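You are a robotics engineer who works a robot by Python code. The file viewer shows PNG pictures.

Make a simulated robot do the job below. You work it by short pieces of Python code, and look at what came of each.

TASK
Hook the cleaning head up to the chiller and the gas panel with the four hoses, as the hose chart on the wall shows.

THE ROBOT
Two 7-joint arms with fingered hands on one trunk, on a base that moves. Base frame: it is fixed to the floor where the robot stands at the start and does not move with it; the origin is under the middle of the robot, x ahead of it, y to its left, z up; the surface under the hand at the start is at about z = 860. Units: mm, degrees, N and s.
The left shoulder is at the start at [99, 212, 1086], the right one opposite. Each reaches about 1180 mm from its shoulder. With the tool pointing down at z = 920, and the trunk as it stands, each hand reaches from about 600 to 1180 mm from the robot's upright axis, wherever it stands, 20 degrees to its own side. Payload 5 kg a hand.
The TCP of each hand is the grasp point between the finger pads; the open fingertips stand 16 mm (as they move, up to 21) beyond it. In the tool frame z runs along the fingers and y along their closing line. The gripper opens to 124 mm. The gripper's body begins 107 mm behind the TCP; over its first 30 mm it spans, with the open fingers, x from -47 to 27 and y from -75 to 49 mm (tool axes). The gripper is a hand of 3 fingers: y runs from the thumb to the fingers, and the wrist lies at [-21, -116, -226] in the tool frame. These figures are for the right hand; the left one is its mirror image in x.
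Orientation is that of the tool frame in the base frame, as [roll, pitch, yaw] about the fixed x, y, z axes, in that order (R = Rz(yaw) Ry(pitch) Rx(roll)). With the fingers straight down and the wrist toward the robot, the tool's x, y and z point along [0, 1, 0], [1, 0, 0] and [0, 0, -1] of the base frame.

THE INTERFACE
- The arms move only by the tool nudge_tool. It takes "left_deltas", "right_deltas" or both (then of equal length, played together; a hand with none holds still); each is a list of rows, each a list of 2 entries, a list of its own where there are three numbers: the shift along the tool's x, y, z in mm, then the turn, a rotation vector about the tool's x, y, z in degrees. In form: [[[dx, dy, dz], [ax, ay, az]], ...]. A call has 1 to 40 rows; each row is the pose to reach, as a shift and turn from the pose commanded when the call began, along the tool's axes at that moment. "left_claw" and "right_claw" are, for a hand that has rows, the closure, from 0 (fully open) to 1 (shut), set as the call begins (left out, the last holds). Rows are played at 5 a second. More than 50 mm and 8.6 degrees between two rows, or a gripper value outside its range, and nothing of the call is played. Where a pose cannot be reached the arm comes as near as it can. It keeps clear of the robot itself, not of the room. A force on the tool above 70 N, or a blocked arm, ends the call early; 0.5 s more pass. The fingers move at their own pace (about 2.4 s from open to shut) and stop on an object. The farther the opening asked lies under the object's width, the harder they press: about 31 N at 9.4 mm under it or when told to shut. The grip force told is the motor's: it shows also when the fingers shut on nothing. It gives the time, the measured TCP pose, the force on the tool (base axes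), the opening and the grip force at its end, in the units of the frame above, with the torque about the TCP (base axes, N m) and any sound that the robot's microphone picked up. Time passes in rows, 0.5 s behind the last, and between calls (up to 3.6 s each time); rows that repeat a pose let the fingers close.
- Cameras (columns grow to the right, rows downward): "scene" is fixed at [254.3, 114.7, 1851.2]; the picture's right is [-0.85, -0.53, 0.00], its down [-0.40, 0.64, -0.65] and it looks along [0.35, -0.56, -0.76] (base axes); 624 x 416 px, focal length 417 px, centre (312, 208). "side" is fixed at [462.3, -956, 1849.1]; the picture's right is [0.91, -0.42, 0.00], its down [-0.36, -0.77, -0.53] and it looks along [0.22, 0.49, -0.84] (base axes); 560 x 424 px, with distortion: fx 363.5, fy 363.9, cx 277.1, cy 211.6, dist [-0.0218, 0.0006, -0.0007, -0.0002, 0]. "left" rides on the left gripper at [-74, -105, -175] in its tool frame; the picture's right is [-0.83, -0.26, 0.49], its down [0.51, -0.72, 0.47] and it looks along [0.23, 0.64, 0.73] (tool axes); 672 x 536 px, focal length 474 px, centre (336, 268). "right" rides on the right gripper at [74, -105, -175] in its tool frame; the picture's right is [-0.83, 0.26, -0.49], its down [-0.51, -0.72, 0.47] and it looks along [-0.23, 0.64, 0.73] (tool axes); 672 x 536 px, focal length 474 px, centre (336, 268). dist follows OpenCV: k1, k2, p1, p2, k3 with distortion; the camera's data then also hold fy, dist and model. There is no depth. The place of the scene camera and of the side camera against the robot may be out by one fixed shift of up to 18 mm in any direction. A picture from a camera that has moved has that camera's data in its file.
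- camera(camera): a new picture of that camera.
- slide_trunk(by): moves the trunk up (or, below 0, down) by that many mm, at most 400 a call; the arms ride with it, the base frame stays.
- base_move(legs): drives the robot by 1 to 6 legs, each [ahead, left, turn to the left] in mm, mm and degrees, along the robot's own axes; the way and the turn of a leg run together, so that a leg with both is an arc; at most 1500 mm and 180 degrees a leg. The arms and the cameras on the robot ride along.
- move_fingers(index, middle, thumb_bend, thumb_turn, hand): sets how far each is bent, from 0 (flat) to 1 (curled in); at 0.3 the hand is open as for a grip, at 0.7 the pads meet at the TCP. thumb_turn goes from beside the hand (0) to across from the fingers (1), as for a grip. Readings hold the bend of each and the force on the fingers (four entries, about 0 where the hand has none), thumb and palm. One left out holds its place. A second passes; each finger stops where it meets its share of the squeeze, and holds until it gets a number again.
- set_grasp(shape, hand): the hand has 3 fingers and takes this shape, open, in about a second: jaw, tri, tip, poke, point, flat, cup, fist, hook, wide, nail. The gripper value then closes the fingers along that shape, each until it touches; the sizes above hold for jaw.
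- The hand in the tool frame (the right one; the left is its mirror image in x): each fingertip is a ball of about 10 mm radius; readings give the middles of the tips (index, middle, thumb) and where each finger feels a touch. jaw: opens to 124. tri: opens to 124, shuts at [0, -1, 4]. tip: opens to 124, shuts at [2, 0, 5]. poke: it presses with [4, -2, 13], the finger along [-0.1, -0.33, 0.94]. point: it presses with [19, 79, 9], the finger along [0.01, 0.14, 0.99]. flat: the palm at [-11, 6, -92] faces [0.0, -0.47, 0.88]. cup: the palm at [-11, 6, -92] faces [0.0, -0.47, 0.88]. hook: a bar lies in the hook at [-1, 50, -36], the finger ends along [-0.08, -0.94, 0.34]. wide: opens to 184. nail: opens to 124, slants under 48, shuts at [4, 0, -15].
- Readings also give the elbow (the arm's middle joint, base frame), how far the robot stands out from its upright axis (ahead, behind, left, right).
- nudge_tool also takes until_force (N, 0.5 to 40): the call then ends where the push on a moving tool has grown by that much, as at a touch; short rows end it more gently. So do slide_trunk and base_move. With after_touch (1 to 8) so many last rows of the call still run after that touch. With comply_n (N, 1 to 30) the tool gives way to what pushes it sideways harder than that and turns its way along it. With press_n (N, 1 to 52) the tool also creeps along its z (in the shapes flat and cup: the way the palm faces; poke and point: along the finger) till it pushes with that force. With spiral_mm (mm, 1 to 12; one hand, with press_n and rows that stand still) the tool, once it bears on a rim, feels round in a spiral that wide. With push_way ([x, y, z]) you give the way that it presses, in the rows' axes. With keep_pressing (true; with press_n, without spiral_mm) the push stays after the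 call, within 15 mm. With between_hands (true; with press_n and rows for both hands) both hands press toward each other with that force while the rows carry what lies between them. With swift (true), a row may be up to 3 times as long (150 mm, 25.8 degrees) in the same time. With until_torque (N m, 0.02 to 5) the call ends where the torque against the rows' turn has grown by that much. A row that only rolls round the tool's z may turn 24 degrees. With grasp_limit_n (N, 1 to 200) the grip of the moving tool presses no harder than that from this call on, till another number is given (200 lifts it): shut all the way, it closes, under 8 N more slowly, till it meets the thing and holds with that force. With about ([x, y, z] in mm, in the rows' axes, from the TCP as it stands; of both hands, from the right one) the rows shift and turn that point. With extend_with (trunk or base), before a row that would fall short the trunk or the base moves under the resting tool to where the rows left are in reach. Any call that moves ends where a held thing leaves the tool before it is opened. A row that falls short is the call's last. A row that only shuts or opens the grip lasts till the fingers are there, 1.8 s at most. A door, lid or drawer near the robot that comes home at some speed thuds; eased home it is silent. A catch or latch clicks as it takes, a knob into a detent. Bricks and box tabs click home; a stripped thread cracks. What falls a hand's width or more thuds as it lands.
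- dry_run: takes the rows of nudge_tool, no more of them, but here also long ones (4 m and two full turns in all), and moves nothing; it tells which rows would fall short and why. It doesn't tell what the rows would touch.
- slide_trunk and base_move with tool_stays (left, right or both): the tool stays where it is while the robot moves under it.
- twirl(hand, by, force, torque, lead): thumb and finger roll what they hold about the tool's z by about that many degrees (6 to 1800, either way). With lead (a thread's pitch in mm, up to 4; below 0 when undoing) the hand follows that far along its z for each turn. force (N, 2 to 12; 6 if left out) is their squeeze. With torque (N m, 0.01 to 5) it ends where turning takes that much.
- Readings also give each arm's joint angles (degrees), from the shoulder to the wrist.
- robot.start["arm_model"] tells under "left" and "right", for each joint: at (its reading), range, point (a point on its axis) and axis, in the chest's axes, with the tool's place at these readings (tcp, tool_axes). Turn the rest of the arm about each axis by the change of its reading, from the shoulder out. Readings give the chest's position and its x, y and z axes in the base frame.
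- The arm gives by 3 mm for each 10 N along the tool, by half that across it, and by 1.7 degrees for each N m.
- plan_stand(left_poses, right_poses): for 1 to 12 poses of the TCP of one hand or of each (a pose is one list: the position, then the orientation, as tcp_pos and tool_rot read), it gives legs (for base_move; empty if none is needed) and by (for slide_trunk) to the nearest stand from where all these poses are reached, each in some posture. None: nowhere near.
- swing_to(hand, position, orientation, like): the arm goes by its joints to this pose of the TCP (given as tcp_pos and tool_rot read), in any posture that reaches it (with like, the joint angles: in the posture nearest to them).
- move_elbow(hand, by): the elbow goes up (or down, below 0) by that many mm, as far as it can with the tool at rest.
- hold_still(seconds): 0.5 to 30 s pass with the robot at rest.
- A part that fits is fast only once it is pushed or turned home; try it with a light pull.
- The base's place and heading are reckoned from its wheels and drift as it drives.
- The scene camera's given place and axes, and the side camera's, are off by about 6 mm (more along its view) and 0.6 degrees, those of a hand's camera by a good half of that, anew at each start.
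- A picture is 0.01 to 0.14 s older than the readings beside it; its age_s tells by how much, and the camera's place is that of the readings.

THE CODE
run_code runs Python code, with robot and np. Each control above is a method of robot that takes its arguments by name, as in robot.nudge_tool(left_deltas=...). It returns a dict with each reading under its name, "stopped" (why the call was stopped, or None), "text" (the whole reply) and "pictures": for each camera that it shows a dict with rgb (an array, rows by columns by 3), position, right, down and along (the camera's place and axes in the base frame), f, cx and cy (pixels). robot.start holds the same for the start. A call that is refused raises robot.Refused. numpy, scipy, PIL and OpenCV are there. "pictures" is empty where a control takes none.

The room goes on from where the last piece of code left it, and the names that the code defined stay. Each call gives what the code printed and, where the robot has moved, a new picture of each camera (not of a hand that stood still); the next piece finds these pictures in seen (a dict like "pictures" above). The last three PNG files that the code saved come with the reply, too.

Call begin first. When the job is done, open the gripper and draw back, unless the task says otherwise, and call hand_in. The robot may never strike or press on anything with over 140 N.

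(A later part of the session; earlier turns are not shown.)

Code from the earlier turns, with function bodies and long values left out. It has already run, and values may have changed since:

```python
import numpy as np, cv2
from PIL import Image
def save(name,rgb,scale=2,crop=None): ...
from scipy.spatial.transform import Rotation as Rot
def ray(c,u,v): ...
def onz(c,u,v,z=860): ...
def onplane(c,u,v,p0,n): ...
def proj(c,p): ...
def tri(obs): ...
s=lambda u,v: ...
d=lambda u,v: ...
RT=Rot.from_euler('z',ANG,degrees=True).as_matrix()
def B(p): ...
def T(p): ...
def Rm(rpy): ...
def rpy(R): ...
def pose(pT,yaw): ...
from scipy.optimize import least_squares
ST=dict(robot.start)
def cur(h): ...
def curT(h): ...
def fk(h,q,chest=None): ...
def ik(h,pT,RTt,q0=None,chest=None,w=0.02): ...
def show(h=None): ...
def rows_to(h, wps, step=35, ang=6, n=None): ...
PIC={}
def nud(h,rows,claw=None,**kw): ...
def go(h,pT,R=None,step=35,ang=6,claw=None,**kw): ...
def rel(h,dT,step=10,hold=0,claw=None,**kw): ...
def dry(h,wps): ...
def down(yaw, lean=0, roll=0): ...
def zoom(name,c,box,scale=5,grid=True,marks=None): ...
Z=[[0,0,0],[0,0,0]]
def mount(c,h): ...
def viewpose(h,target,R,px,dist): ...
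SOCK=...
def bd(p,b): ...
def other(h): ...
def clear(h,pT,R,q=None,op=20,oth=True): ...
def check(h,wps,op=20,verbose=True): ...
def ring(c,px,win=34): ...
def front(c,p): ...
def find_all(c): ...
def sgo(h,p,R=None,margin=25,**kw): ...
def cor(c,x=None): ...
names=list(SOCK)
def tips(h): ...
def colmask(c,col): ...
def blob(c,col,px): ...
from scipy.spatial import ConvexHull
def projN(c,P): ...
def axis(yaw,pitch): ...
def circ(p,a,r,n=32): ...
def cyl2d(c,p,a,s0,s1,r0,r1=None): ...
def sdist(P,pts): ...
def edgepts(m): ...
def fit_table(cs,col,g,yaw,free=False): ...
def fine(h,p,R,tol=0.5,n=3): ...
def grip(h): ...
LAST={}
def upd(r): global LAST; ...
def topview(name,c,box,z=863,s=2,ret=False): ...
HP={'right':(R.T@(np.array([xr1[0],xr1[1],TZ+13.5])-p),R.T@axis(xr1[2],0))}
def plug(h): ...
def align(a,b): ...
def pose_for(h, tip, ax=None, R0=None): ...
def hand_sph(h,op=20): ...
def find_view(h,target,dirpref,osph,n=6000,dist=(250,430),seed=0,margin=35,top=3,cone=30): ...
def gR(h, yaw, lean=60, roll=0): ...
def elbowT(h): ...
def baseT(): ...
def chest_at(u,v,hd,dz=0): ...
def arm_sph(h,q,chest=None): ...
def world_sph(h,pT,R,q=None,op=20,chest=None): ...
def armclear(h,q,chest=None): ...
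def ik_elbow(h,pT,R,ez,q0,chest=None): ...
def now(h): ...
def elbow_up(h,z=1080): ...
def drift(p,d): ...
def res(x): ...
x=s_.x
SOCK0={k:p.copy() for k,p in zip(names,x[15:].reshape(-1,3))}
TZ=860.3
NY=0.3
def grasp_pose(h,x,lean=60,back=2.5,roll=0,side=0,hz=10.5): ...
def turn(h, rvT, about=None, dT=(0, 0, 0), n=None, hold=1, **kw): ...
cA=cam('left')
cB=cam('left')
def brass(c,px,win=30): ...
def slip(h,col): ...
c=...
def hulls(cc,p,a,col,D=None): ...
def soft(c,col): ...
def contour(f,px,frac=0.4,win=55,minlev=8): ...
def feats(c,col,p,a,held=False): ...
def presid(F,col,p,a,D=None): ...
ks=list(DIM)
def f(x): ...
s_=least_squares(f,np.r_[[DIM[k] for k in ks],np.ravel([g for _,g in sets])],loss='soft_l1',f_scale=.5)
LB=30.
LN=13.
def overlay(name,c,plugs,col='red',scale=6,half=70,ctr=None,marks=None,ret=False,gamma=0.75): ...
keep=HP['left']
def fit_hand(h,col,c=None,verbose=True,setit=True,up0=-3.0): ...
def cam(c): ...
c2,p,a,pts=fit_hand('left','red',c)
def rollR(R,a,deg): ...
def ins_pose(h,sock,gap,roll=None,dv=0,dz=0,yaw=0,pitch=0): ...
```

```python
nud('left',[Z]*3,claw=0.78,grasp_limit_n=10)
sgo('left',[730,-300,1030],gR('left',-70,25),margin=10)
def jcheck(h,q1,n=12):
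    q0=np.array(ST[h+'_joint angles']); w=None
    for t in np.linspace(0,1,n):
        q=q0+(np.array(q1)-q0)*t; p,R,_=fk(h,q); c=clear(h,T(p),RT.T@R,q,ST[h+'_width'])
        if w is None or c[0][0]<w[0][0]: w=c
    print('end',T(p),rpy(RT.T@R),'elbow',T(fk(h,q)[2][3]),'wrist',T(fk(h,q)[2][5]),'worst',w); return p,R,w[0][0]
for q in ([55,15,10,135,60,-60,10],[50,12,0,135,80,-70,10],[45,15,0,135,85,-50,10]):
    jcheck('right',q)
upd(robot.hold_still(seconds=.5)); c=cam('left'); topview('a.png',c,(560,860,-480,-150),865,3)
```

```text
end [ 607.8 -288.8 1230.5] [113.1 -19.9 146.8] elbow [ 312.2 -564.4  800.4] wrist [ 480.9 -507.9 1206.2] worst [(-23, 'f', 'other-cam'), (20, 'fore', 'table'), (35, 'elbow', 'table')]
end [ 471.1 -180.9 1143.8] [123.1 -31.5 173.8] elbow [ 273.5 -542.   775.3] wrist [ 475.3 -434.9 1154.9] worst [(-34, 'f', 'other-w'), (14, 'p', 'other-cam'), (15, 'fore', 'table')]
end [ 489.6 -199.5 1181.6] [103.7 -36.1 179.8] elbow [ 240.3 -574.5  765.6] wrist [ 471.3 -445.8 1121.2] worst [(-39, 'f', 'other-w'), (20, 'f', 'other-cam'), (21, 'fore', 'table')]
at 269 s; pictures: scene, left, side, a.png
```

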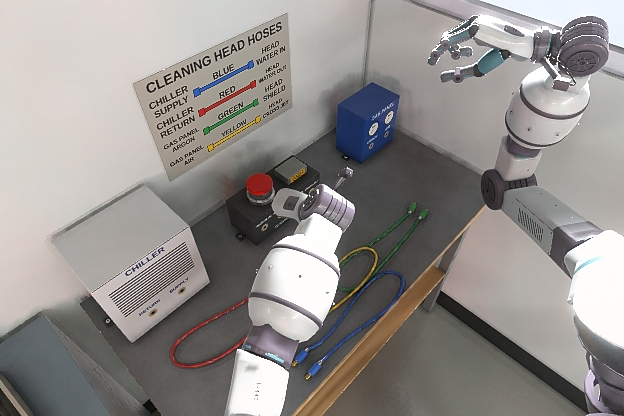

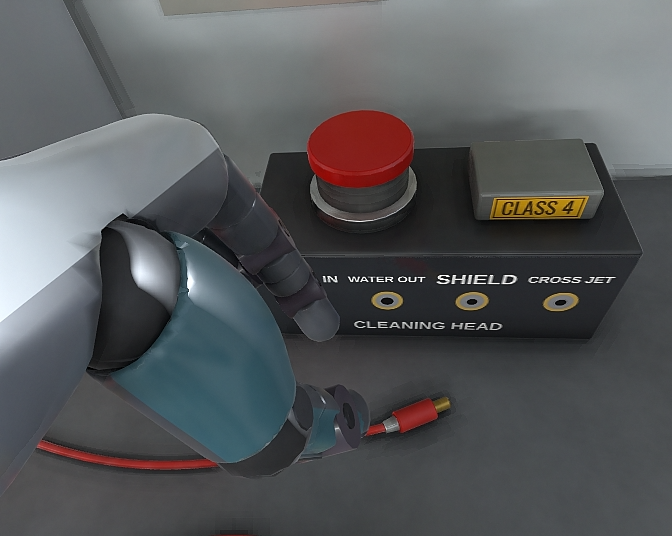

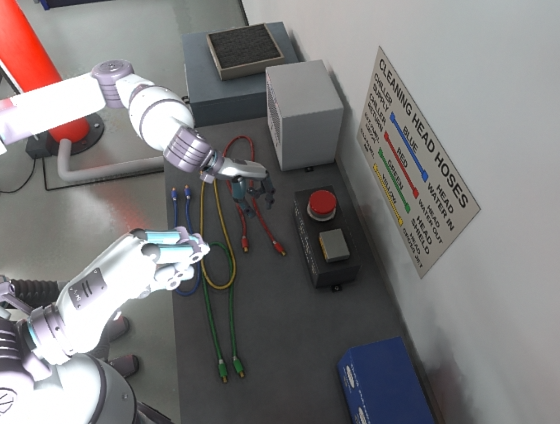

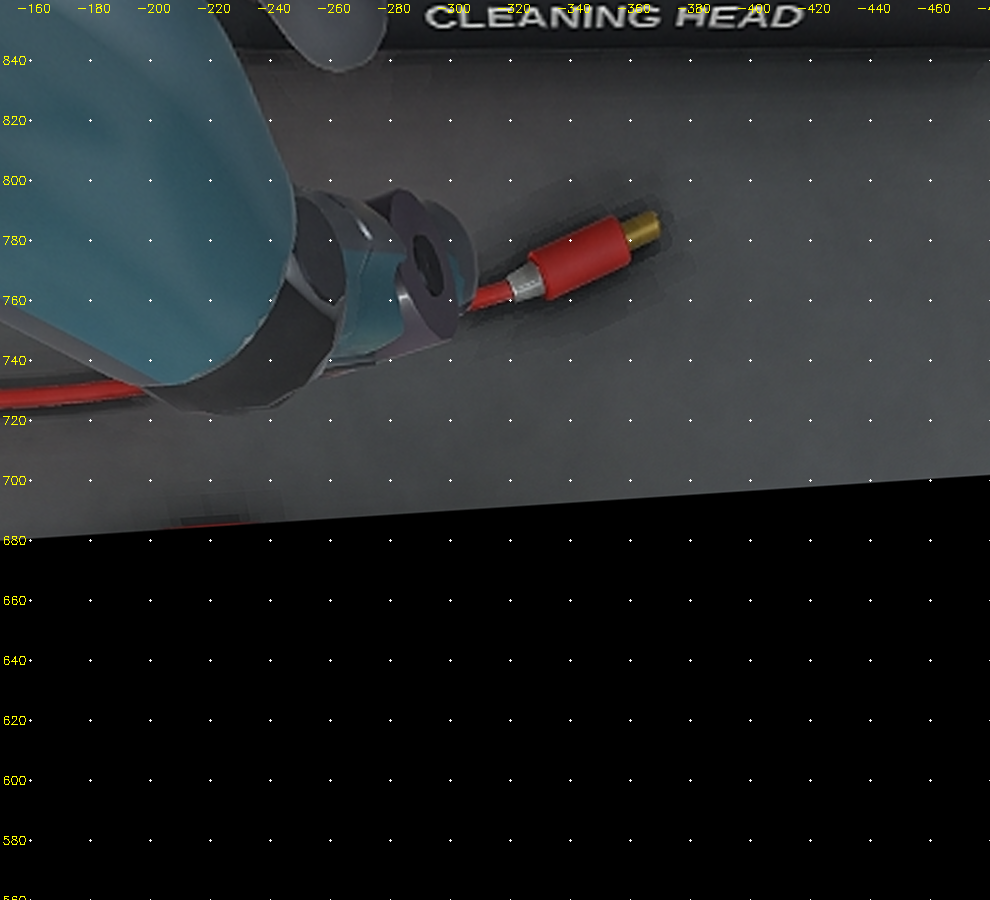

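```python
r=upd(robot.base_move(legs=[[float(B([-70,0,0])[0]),float(B([-70,0,0])[1]),0]])); print(r['stopped'],baseT())
for q in ([55,15,-15,138,60,-20,10],[50,18,-20,138,30,-30,10],[60,15,-15,135,20,-60,10],[60,15,-15,135,0,-60,10],[60,15,-15,135,0,60,10]):
    jcheck('right',q)
show()
```

```text
None (np.float64(-132.33166747924903), np.float64(-299.4428489414323), 12.8)
end [ 408.4 -151.8 1317. ] [ 83.  -13.9 172.5] elbow [ 240.2 -550.1  795.2] wrist [ 367.5 -357.9 1173.5] worst [(-14, 'f', 'other-w'), (21, 'p', 'other-w'), (22, 'f', 'other-fore')]
end [ 470.9 -125.7 1191.7] [102.2  -2.1 147.4] elbow [ 206.7 -579.6  782. ] wrist [ 354.8 -342.1 1125.4] worst [(-60, 'f', 'other-fore'), (-4, 'p', 'other-w'), (0, 'p', 'other-fore')]
end [ 572.2 -176.9 1182.8] [120.8   3.1 129.5] elbow [ 273.8 -542.5  816.6] wrist [ 389.8 -353.4 1200.2] worst [(-46, 'p', 'other-w'), (-18, 'f', 'other-w'), (-2, 'p', 'other-fore')]
end [ 618.5 -242.  1203.1] [115.6  10.4 111. ] elbow [ 273.8 -542.5  816.6] wrist [ 389.9 -353.4 1200.1] worst [(-37, 'p', 'other-w'), (-24, 'f', 'other-w'), (-23, 'f', 'other-p')]
end [ 226.9 -303.4 1388.9] [ -1.6  26.7 117.2] elbow [ 273.8 -542.5  816.6] wrist [ 389.9 -353.4 1200.1] worst [(52, 'w', 'other-w'), (69, 'fore', 'table'), (84, 'w', 'other-cam')]
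left T [ 661.1 -299.6 1030. ] rpyT [-179.6   24.8  110.3] F [ 0.1  0.1 -1.3] w 26.1 gf 0.0 q [111.6  20.2 -77.2 102.1  47.6 -77.9  96.4] elb [ 314.3  154.1 1143.3]
right T [ 527.2 -592.4 1377.1] rpyT [135.1   0.1 114.5] F [ 0.6  1.  -1. ] w 28.0 gf 0.0 q [ 79.6  45.4  25.6 128.1  63.7 -98.6  12.1] elb [ 328.3 -773.7 1017.8]
at 271 s; pictures: scene, right, left, side
```

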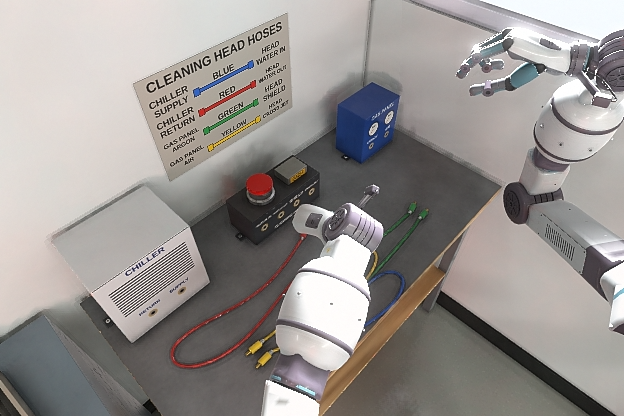

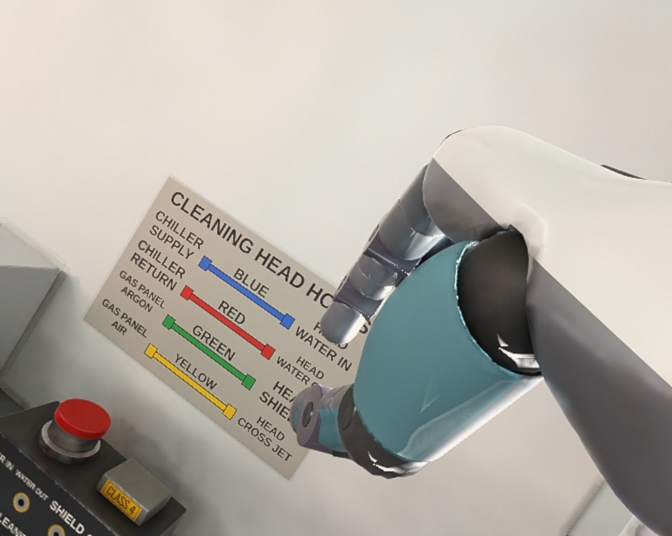

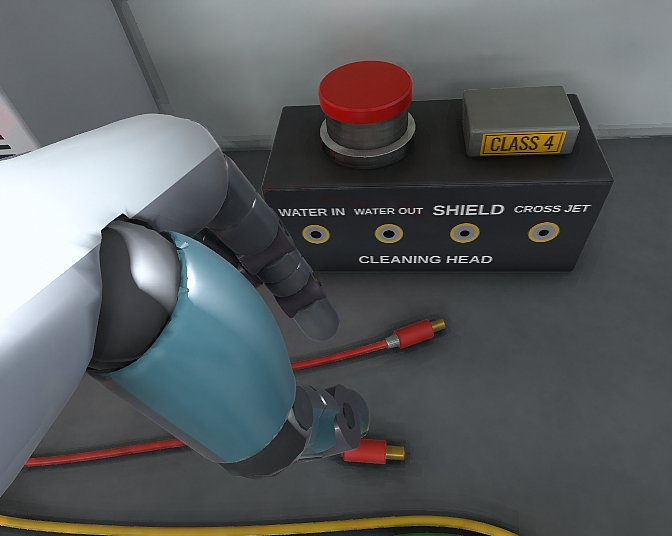

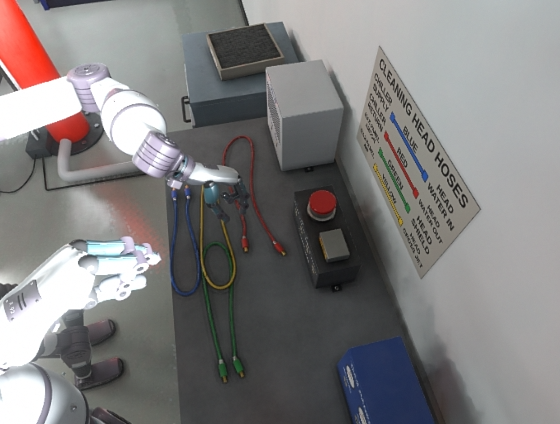

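```python
for q in ([65,15,22,138,60,-60,10],[65,15,25,138,20,-70,10],[70,18,28,135,20,-80,10],[75,18,25,135,30,-85,10]):
    jcheck('right',q)
```

```text
end [ 519.  -394.5 1370.6] [ 97.5 -13.  141.3] elbow [ 306.  -557.7  845. ] wrist [ 371.1 -581.7 1282.6] worst [(52, 'elbow', 'table'), (107, 'fore', 'table'), (129, 'f', 'other-cam')]
end [ 614.1 -556.5 1319.2] [109.7 -13.8  97. ] elbow [ 305.6 -559.5  844.9] wrist [ 366.3 -599.8 1281.9] worst [(53, 'elbow', 'table'), (108, 'fore', 'table'), (148, 'upper', 'table')]
end [ 621.6 -605.2 1323.2] [116.7 -15.6  92.2] elbow [ 334.5 -579.   877.4] wrist [ 369.1 -634.8 1315.6] worst [(44, 'elbow', 'table'), (103, 'fore', 'table'), (141, 'upper', 'table')]
end [ 604.3 -535.1 1353.9] [116.7 -13.6 104.7] elbow [ 361.5 -571.2  906.2] wrist [ 364.2 -618.8 1346.7] worst [(29, 'elbow', 'table'), (104, 'fore', 'table'), (131, 'upper', 'table')]
at 271 s; pictures: none, as the robot has not moved
```

```python
qpark=[58,15,25,138,40,-55,10]
p,R,w=jcheck('right',qpark)
r=upd(robot.swing_to(hand='right',position=[float(x) for x in p],orientation=[float(x) for x in rpy(R)],like=qpark)); print(r['stopped']); show('right'); print(now('right'),ST['stands out'])
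def drive_to(u,v,hd=None):
    u0,v0,h0=baseT(); d=Rot.from_euler('z',-h0,degrees=True).as_matrix()@np.array([u-u0,v-v0,0])
    legs=[[float(d[0]),float(d[1]),0.]]
    if hd is not None and abs(hd-h0)>1: legs.append([0.,0.,float(hd-h0)])
    r=upd(robot.base_move(legs=legs)); print('base',r['stopped'],np.round(baseT(),1)); return r
assert now('right')[0][0]>40
rel('left',[0,130,20],step=30)
drive_to(-110,-430)
upd(robot.hold_still(seconds=1)); show(); print(now('right'),now('left'))
```

```text
end [ 586.4 -484.5 1319.7] [ 99.5 -15.3 118. ] elbow [ 261.1 -569.6  812.3] wrist [ 373.4 -598.2 1239.9] worst [(66, 'elbow', 'table'), (125, 'fore', 'table'), (160, 'upper', 'table')]
Traceback (most recent call last):
  File "code54", line 4, in <module>
    r=upd(robot.swing_to(hand='right',position=[float(x) for x in p],orientation=[float(x) for x in rpy(R)],like=qpark)); print(r['stopped']); show('right'); print(now('right'),ST['stands out'])
          ~~~~~~~~~~~~~~^^^^^^^^^^^^^^^^^^^^^^^^^^^^^^^^^^^^^^^^^^^^^^^^^^^^^^^^^^^^^^^^^^^^^^^^^^^^^^^^^^^^^^^^^^^^^^^
Refused: it found no way there; nothing moved
at 271 s; pictures: scene, side
```

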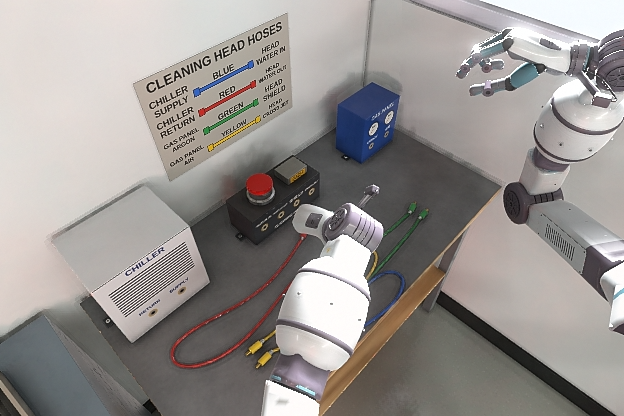

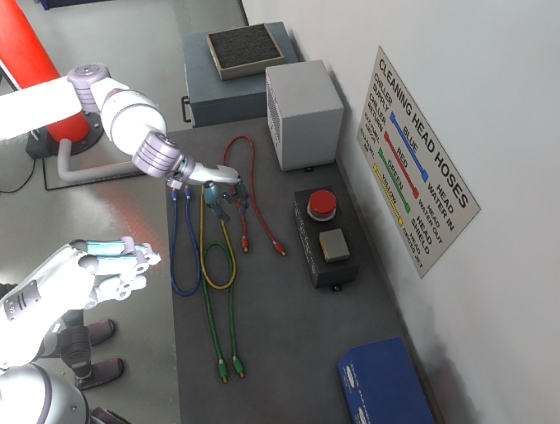

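```python
def drive_to(u,v,hd=None):
    u0,v0,h0=baseT(); d=Rot.from_euler('z',-h0,degrees=True).as_matrix()@np.array([u-u0,v-v0,0])
    legs=[[float(d[0]),float(d[1]),0.]]
    if hd is not None and abs(hd-h0)>1: legs.append([0.,0.,float(hd-h0)])
    r=upd(robot.base_move(legs=legs)); print('base',r['stopped'],np.round(baseT(),1)); return r
rel('left',[0,130,20],step=30)
qpark=[60,18,25,130,40,-65,10]
p,R,w=jcheck('right',qpark)
dry('right',[(T(p),RT.T@R)])
sgo('right',T(p),RT.T@R); show('right'); print(elbowT('right'),now('right'))
for i in range(2):
    r=upd(robot.move_elbow(hand='right',by=-80)); print(r['stopped'],elbowT('right'),now('right'),ST['stands out'])
    if now('right')[0][0]<60: break
```

```text
end [ 648.7 -508.5 1261.9] [114.6 -18.2 113.3] elbow [ 274.1 -590.5  828.2] wrist [ 422.8 -624.1 1244.2] worst [(67, 'elbow', 'table'), (114, 'fore', 'table'), (160, 'upper', 'table')]
4 rows: every row is in reach
right fingertips at the last pose, as now bent (base frame): [[532.0, -643.0, 1280.0], [468.0, -669.0, 1277.0], [509.0, -636.0, 1240.0]]
right T [ 650.5 -508.  1262. ] rpyT [114.6 -18.3 113.4] F [ 0.5  0.  -0.7] w 28.0 gf 0.1 q [ 60.9  16.1  25.8 129.9  39.7 -66.4   8.2] elb [ 279.2 -574.   830.2]
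[ 279.6 -574.2  828.9] [(66, 'fore', 'table'), (99, 'elbow', 'table'), (169, 'upper', 'table')]
None [ 279.5 -574.3  828.9] [(66, 'fore', 'table'), (100, 'elbow', 'table'), (169, 'upper', 'table')] [856.0, 272.0, 528.0, 513.0]
None [ 279.5 -574.3  828.9] [(66, 'fore', 'table'), (100, 'elbow', 'table'), (169, 'upper', 'table')] [856.0, 272.0, 528.0, 513.0]
at 276 s; pictures: scene, right, left, side
```

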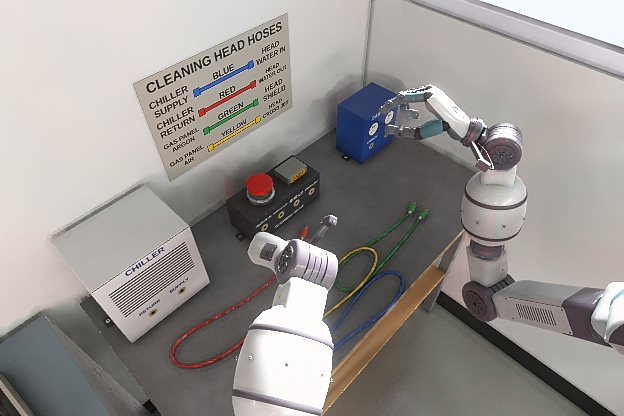

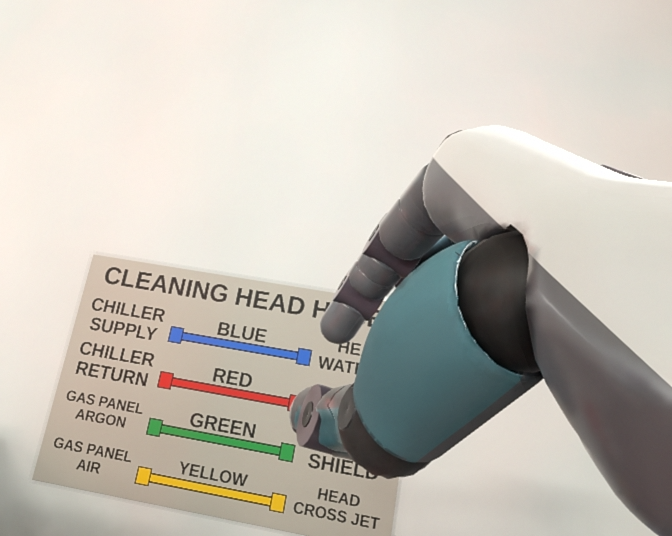

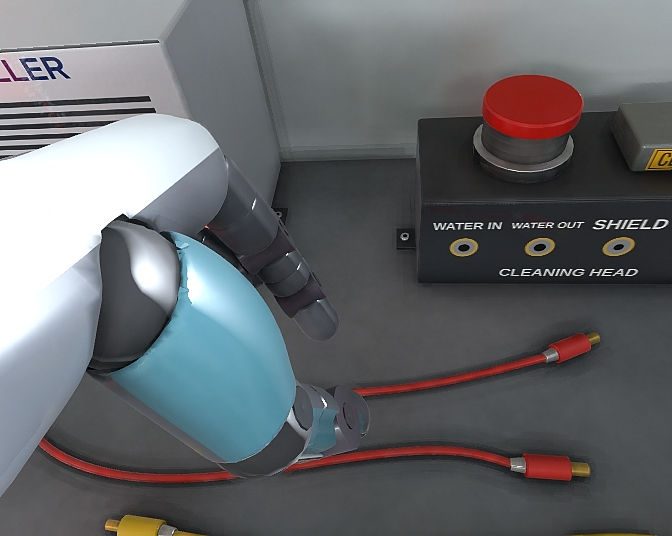

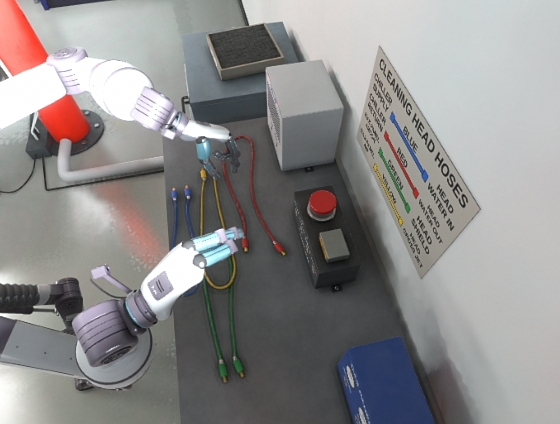

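```python
drive_to(-125,-450)
upd(robot.hold_still(seconds=1)); print(now('right'),now('left'))
DR=np.array(x[12:15])
def reloc(cs,verbose=True):
    global DR,NY
    ob=[]
    for c in cs:
        for k,v in find_all(cor(c)).items(): ob.append((cor(c),k,np.array(v[:2])))
    f=lambda d:np.r_[np.concatenate([projN(cc,[drift(SOCK0[k],d)])[0]-v for cc,k,v in ob]),(d-DR)/[8,8,.4]*.7]
    s=least_squares(f,DR,loss='soft_l1'); DR=s.x
    for k in names: SOCK[k]=drift(SOCK0[k],DR)
    NY=0.55+DR[2]
    if verbose: print('drift',np.round(DR,2).tolist(),'n',len(ob),'rms %.2f'%np.sqrt(np.mean(s.fun[:-3]**2)))
cs=[cam('left')]
for p,R in [([690,-250,980],gR('left',-80,20)),([700,-280,960],gR('left',-70,45))]:
    sgo('left',p,R,margin=10); elbow_up('left',1100); upd(robot.hold_still(seconds=.5)); cs.append(cam('left'))
reloc(cs)
topview('a.png',cs[1],(580,860,-480,-180),865,3.5)
print(fit_table([cs[1]],'red',[772,-345],-65),fit_table([cs[2]],'red',[772,-345],-65))
```

```text
base None [-129.2 -448.    12.9]
[(60, 'fore', 'table'), (93, 'elbow', 'table'), (105, 'fore', 'rwall')] [(151, 'f', 'cap'), (155, 'f', 'head'), (169, 'f', 'head2')]
drift [-2.91, -0.57, -0.08] n 11 rms 0.75
(array([ 772.3, -344.6,  -65.5]), 0.26261219290856275) (array([ 771.2, -343.5,  -66.6]), 0.28693134517106955)
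at 284 s; pictures: scene, right, left, side, a.png
```

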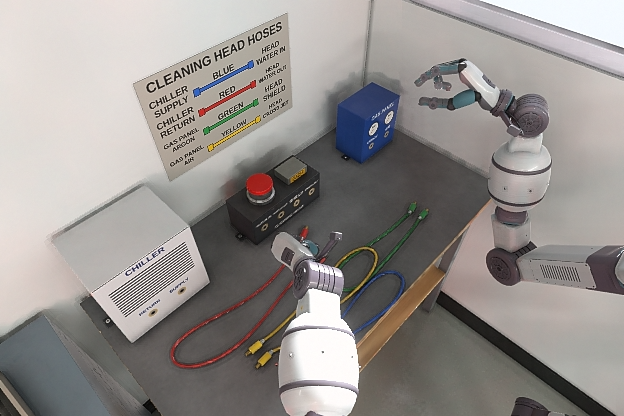

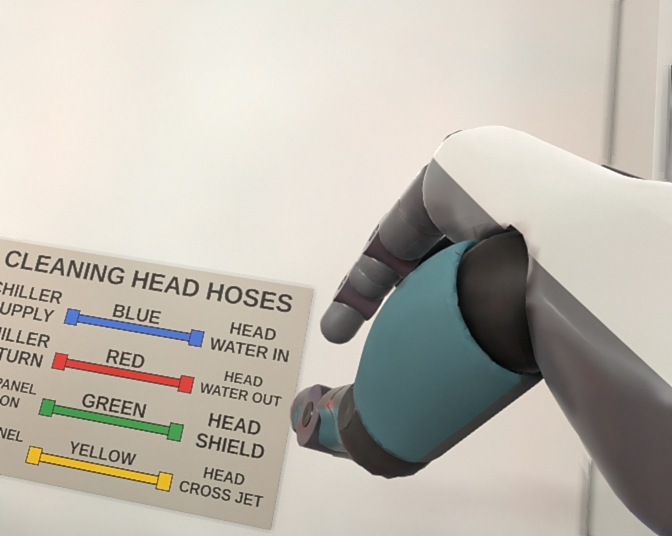

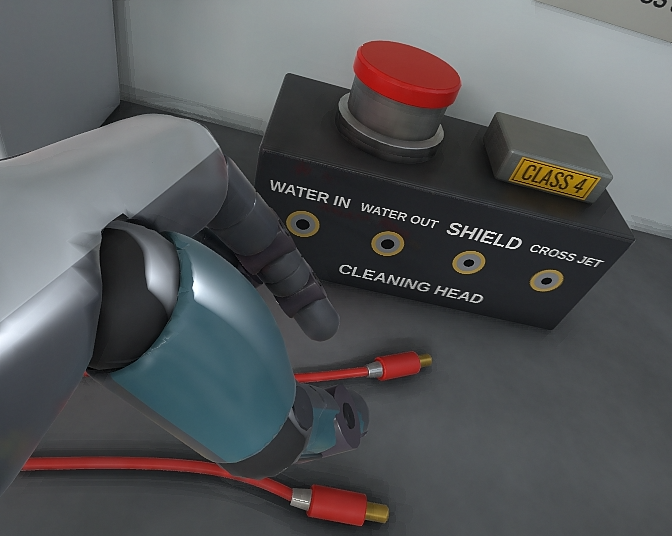

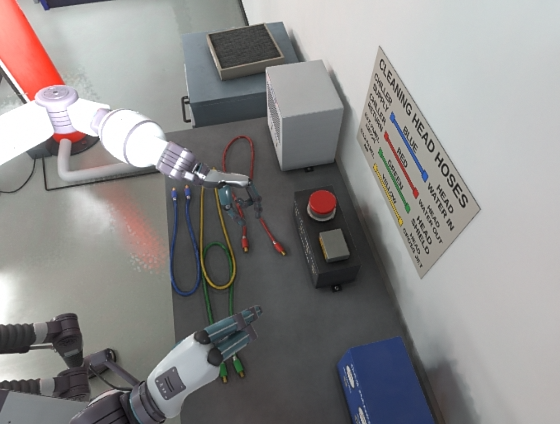

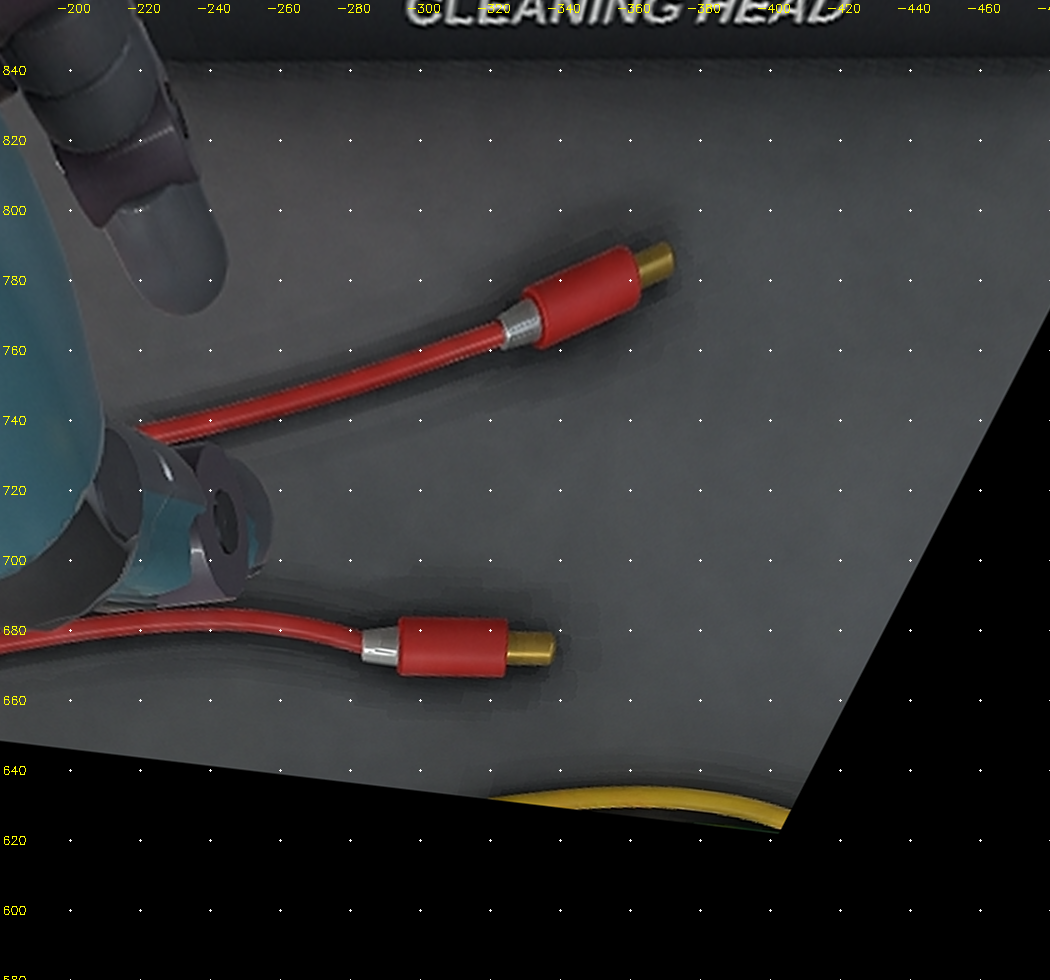

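```python
def fit_table(cs,col,g,yaw,z=None):
    x=np.array([g[0],g[1],yaw],float); z=TZ+8 if z is None else z
    for it in range(2):
        Fs=[feats(c,col,np.r_[x[:2],z],axis(x[2],0)) for c in cs]
        f=lambda x:np.concatenate([presid(F,col,np.r_[x[:2],z],axis(x[2],0)) for F in Fs])
        s=least_squares(f,x,loss='soft_l1',f_scale=1.5); s=least_squares(f,s.x,loss='cauchy',f_scale=.7); x=s.x
    return x,round(float(np.median(np.abs(s.fun))),2)
def approach(h,col,g,lean=55,claw=0.78,back=4.0,side=0,name='a.png'):
    # hover 22 mm over the plug, measure it again from there, and correct
    if abs(ST[h+'_width']-(27 if claw==0.78 else -9))>3.5: nud(h,[Z]*4,claw=claw,grasp_limit_n=10)
    pg,Rg=grasp_pose(h,g,lean,back,side=side,hz=12)
    a=axis(g[2],0)
    sgo(h,pg+[0,0,26]-a*28,Rg,margin=5); elbow_up(h,1120); upd(robot.hold_still(seconds=.5))
    c=cam(h); x,e=fit_table([c],col,g[:2],g[2]); print('plug',x,e,now(h))
    overlay(name,c,[(np.r_[x[:2],TZ+8],axis(x[2],0))],col,half=70,scale=5)
    return x
g=fit_table([cs[2]],'red',[675,-309],-91); print(g)
xr2=approach('left','red',g[0])
c=PIC['left']; topview('b.png',c,(590,730,-430,-250),863.5,5)
```

```text
(array([ 673.5, -307.9,  -91. ]), 0.17)
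plug [ 672.8 -307.3  -90.4] 0.34 [(26, 'f', 'table'), (60, 'p', 'table'), (83, 'w', 'table')]
at 288 s; pictures: scene, left, side, a.png, b.png
```

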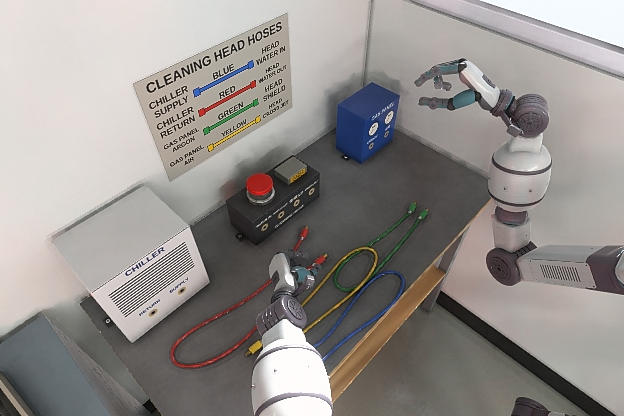

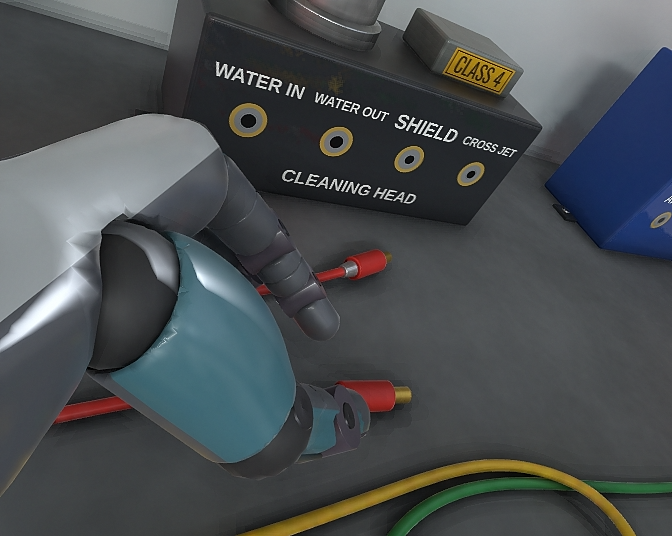

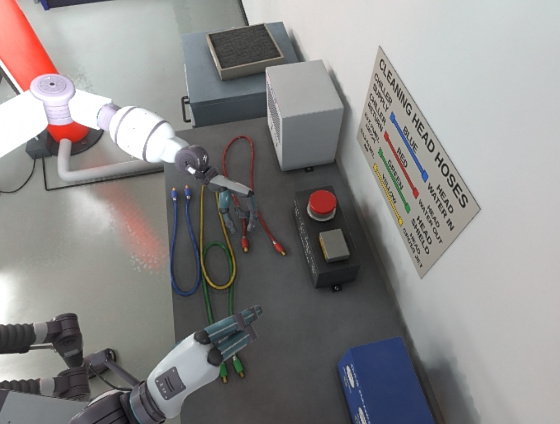

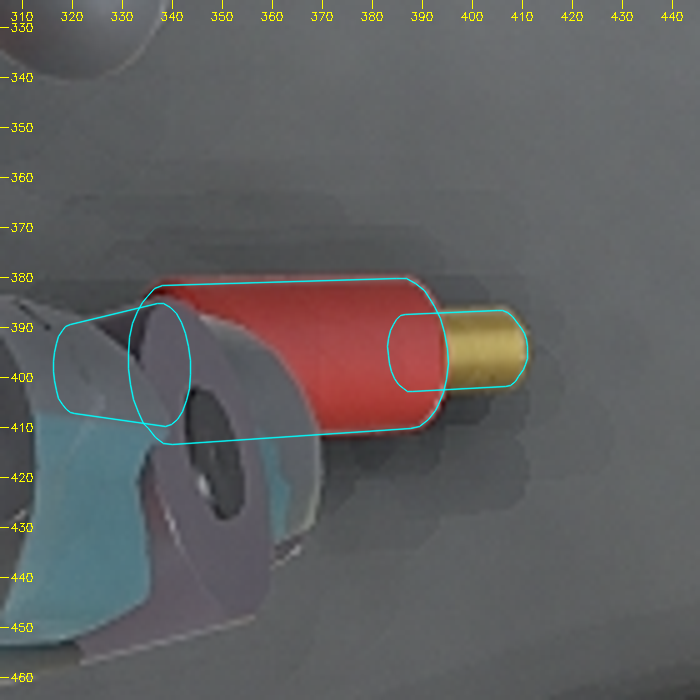

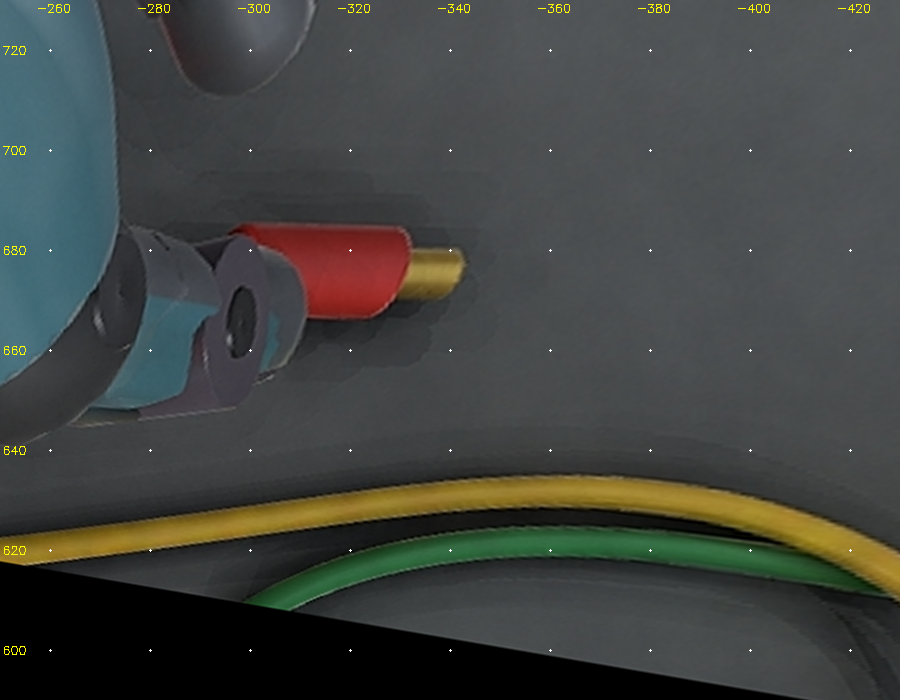

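```python
def tipmid(h):
    t=tips(h); return (t[0]+t[2])/2
def grasp(h,col,x,lean=55,back=4.0,side=0,f=8):
    pg,Rg=grasp_pose(h,x,lean,back,side=side,hz=12,roll=-1.5 if h=='left' else 1.5)
    sgo(h,pg+[0,0,20],Rg,margin=2,step=15); elbow_up(h,1100); fine(h,pg+[0,0,20],Rg,tol=.8,n=2)
    r=rel(h,[0,0,-25],step=2.5,until_force=2.0); t=tips(h); print('down',t[0],t[2],r.get(h+'_touch'),now(h))
    if tipmid(h)[2]>TZ+14.5: print('stopped high'); return False
    nud(h,[Z]*6,claw=1.0,grasp_limit_n=f); grip(h)
    p,R=curT(h); a=axis(x[2],0); m=tipmid(h); c=np.r_[x[:2],TZ+8]; n=np.cross([0,0,1],a); c=c+n*((m-c)@n)
    HP[h]=(R.T@(c-p),R.T@a); print('ahead',(c-m)@a,'mid z',m[2])
    return True
ok=grasp('left','red',xr2)
if ok:
    c,p,a,pts=fit_hand('left','red',setit=False,up0=-4)
    rel('left',[0,0,13],step=3); grip('left')
    m=tipmid('left'); turn('left',[0,0,-100.5-xr2[2]],about=m,dT=[621.5-m[0],-266-m[1],0],n=12); grip('left'); print(tipmid('left'))
    c,p,a,pts=fit_hand('left','red',setit=False,up0=-4)
    overlay('a.png',c,[(p,a)],half=80,scale=5,marks=list(projN(cor(c),[[621.5+0.13*d,-266-d,TZ+3] for d in(0,20,40)])))
```

```text
STOPPED: stopped in row 10 (left hand): the force on the tool changed by as much as was asked; the commanded pose now lies on the row's line, as far along as the tool got
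down [ 698.1 -303.3  873.2] [ 650.4 -301.5  874.2] [None, None, [6.8, -26.7, 16.1]] [(2, 'f', 'table'), (35, 'p', 'table'), (60, 'w', 'table')]
w 9.2 gf 3.8 touch [[0.8, 7.1, 7.4], None, [1.3, -10.2, 7.0]] ff [2.8, 0.1, 0.1, 0.0, 3.6, 0.0] tips [[-2.5, 14.1, 5.2], [11.7, -4.6, -64.9], [-0.8, -16.6, 3.5]]
ahead 5.29658658882486 mid z 873.8965479045582
in hand [-0.6 -1.9 11.9] [-0.578, -0.054, 0.814] ahead 5.6 side -0.3 up -5.3 | yaw -93.4 pitch 0.6 tip [ 671.4 -335.6  869. ] res 0.24 89 60
w 9.2 gf 3.3 touch [[-0.8, 6.6, 6.4], None, [1.1, -7.8, 4.9]] ff [2.7, 0.0, 0.0, 0.0, 3.0, 0.0] tips [[-2.6, 14.4, 6.3], [11.7, -4.5, -65.6], [-0.3, -16.9, 4.3]]
w 9.2 gf 3.6 touch [[-0.3, 7.0, 7.4], None, [1.4, -8.1, 4.5]] ff [2.6, 0.0, 0.0, 0.0, 3.0, 0.0] tips [[-2.6, 14.4, 6.3], [11.7, -4.5, -65.6], [-0.1, -16.9, 4.1]]
[ 620.9 -268.3  886.2]
in hand [-4.  -4.7 10.1] [-0.908, -0.184, 0.377] ahead 4.9 side -2.6 up -3.2 | yaw -111.9 pitch 32.1 tip [ 607.6 -295.2  900.5] res 3.15 73 106
at 299 s; pictures: scene, left, side, a.png
```

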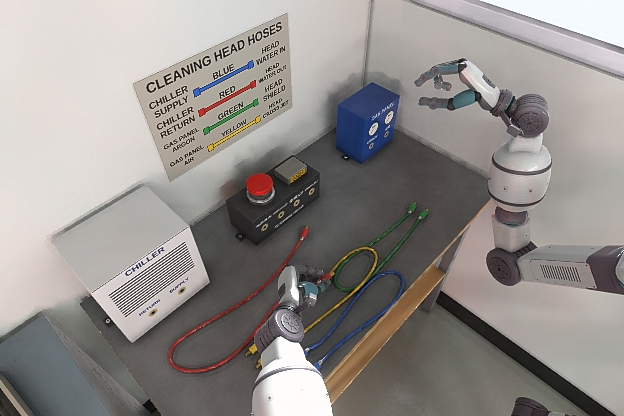

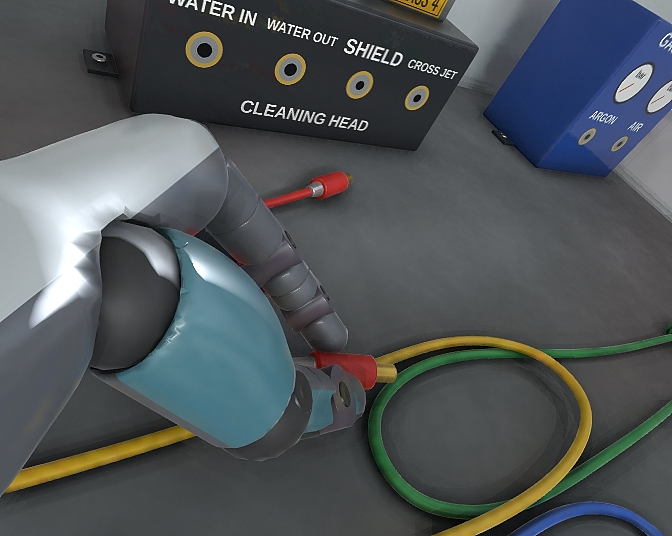

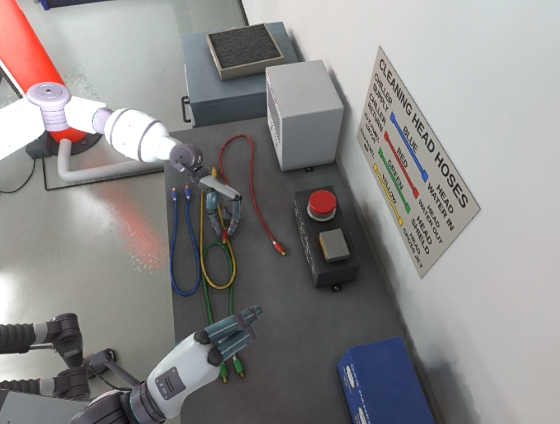

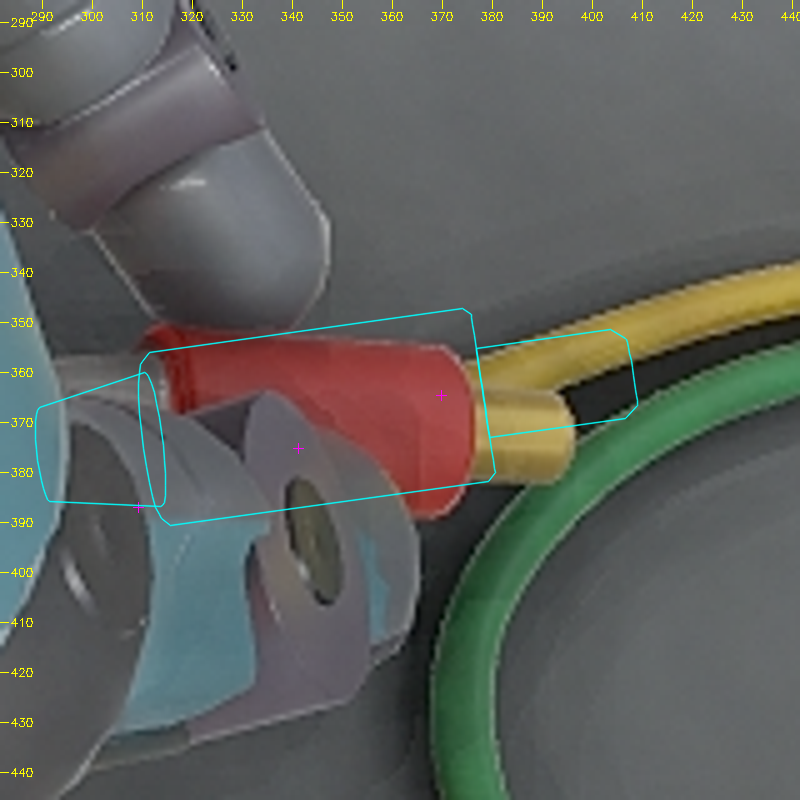

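```python
def off(h):
    t=LAST.get(h+'_touch'); p,R=curT(h)
    if not t or not t[0] or not t[2]: return None
    ft=np.array(ST[h+'_fingertips']); return [round(float((R@(np.array(t[i])-ft[i]))[2]),1) for i in(0,2)]
rel('left',[0,0,-5],step=2.5); print(tipmid('left'),off('left'))
for i in range(5):
    r=rel('left',[0,0,-1.6],step=.8,hold=1); print(tipmid('left'),'F',T(ST['left_contact_force']),off('left'),ST['left_width'],ST['left_gripper_force'],ST['left_finger forces'])
    if tipmid('left')[2]<874.6 or ST['left_contact_force'][2]>12: break
c=cam('left'); zoom('a.png',c,(280,300,420,440),6)
```

```text
[ 621.1 -267.7  880.9] [-2.6, -1.7]
[ 620.9 -267.5  879.9] F [ 0.5 -0.8 -0.1] [-1.8, -1.2] 9.3 3.3 [2.7, 0.1, 0.0, 0.0, 2.9, 0.1]
[ 619.9 -266.6  878. ] F [0.2 0.  0.2] [-2.5, -1.5] 9.3 3.1 [2.9, 0.0, 0.0, 0.0, 3.0, 0.1]
[ 619.9 -268.   878.8] F [ 0.4 -1.9  3.1] [-2.8, -3.3] 9.9 7.8 [5.7, 0.0, 0.0, 0.0, 5.4, 0.0]
[ 620.4 -266.2  878.4] F [ 0.1 -2.   3.8] [-2.1, -2.8] 8.8 8.0 [6.4, 0.1, 0.2, 0.1, 6.6, 0.0]
[ 619.8 -266.7  877.3] F [-0.7 -3.6  5.6] [-0.8, -3.7] 10.3 8.1 [6.7, 0.1, 0.0, 0.0, 7.8, 0.0]
at 303 s; pictures: scene, left, side, a.png
```

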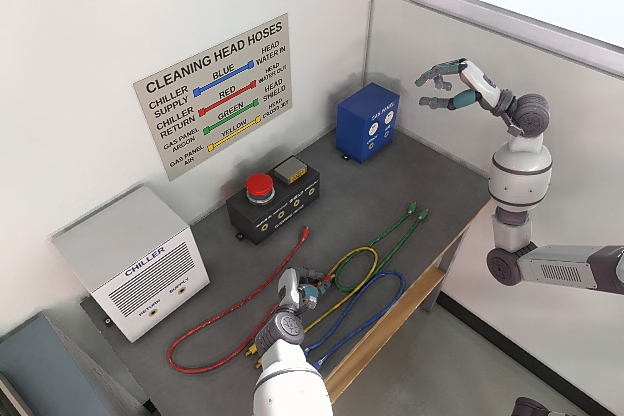

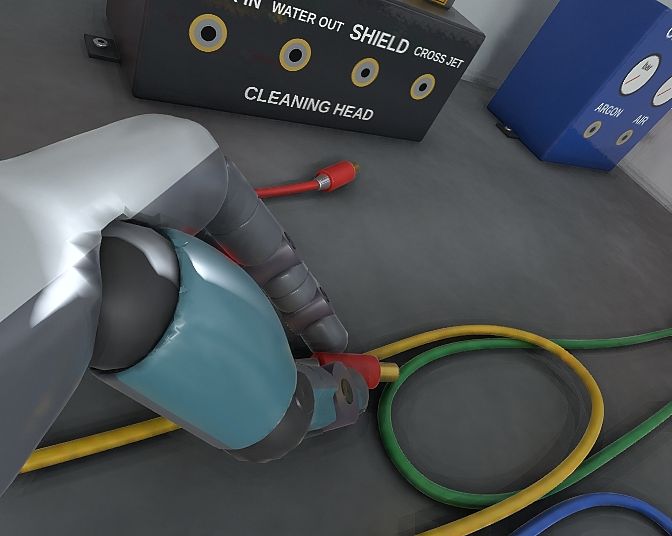

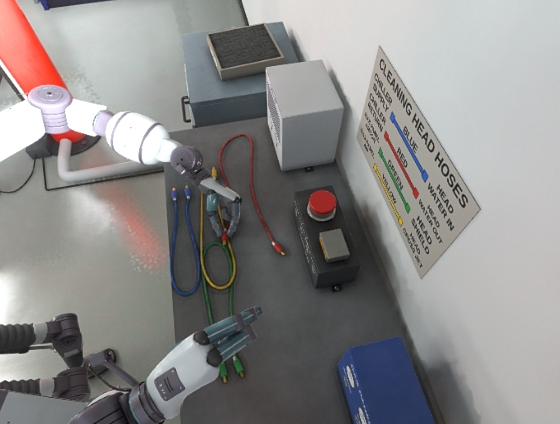

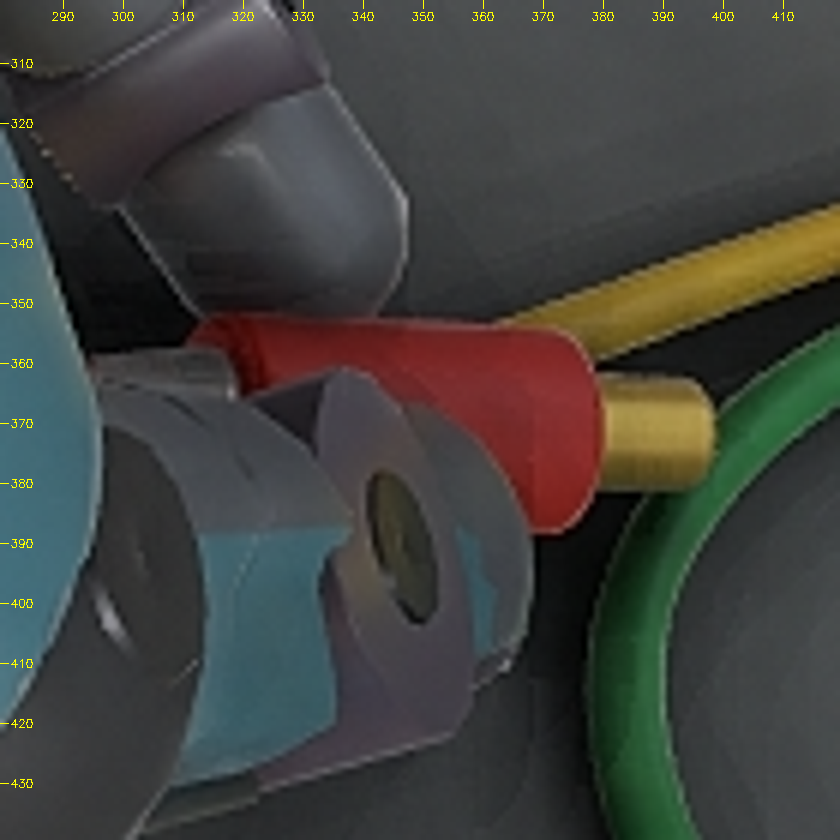

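```python
r=nud('left',[Z]*4,claw=1.0,grasp_limit_n=3); print(tipmid('left'),'F',T(ST['left_contact_force']),off('left'),ST['left_width'],ST['left_gripper_force'],ST['left_finger forces'])
for i in range(5):
    if tipmid('left')[2]<874.8 or ST['left_contact_force'][2]>12: break
    r=rel('left',[0,0,-1.2],step=.6,hold=2); print(tipmid('left'),'F',T(ST['left_contact_force']),off('left'),ST['left_width'],ST['left_gripper_force'],ST['left_finger forces'])
c=cam('left'); zoom('a.png',c,(280,300,420,440),6); grip('left'); print(tips('left'))
```

```text
[ 618.7 -267.6  874.4] F [-0.6 -1.   2.2] [0.1, -0.7] 10.4 3.0 [2.9, 0.1, 0.1, 0.0, 3.4, 0.0]
w 10.4 gf 3.0 touch [[-2.3, 5.3, 4.3], None, [-0.1, -9.7, 4.4]] ff [2.9, 0.1, 0.1, 0.0, 3.4, 0.0] tips [[-3.5, 12.7, 5.9], [11.7, -4.0, -66.0], [-1.2, -17.7, 5.0]]
[[ 633.5 -271.3  874.7]
 [ 629.5 -201.9  903.7]
 [ 603.9 -264.   874. ]]
at 305 s; pictures: scene, side, a.png
```

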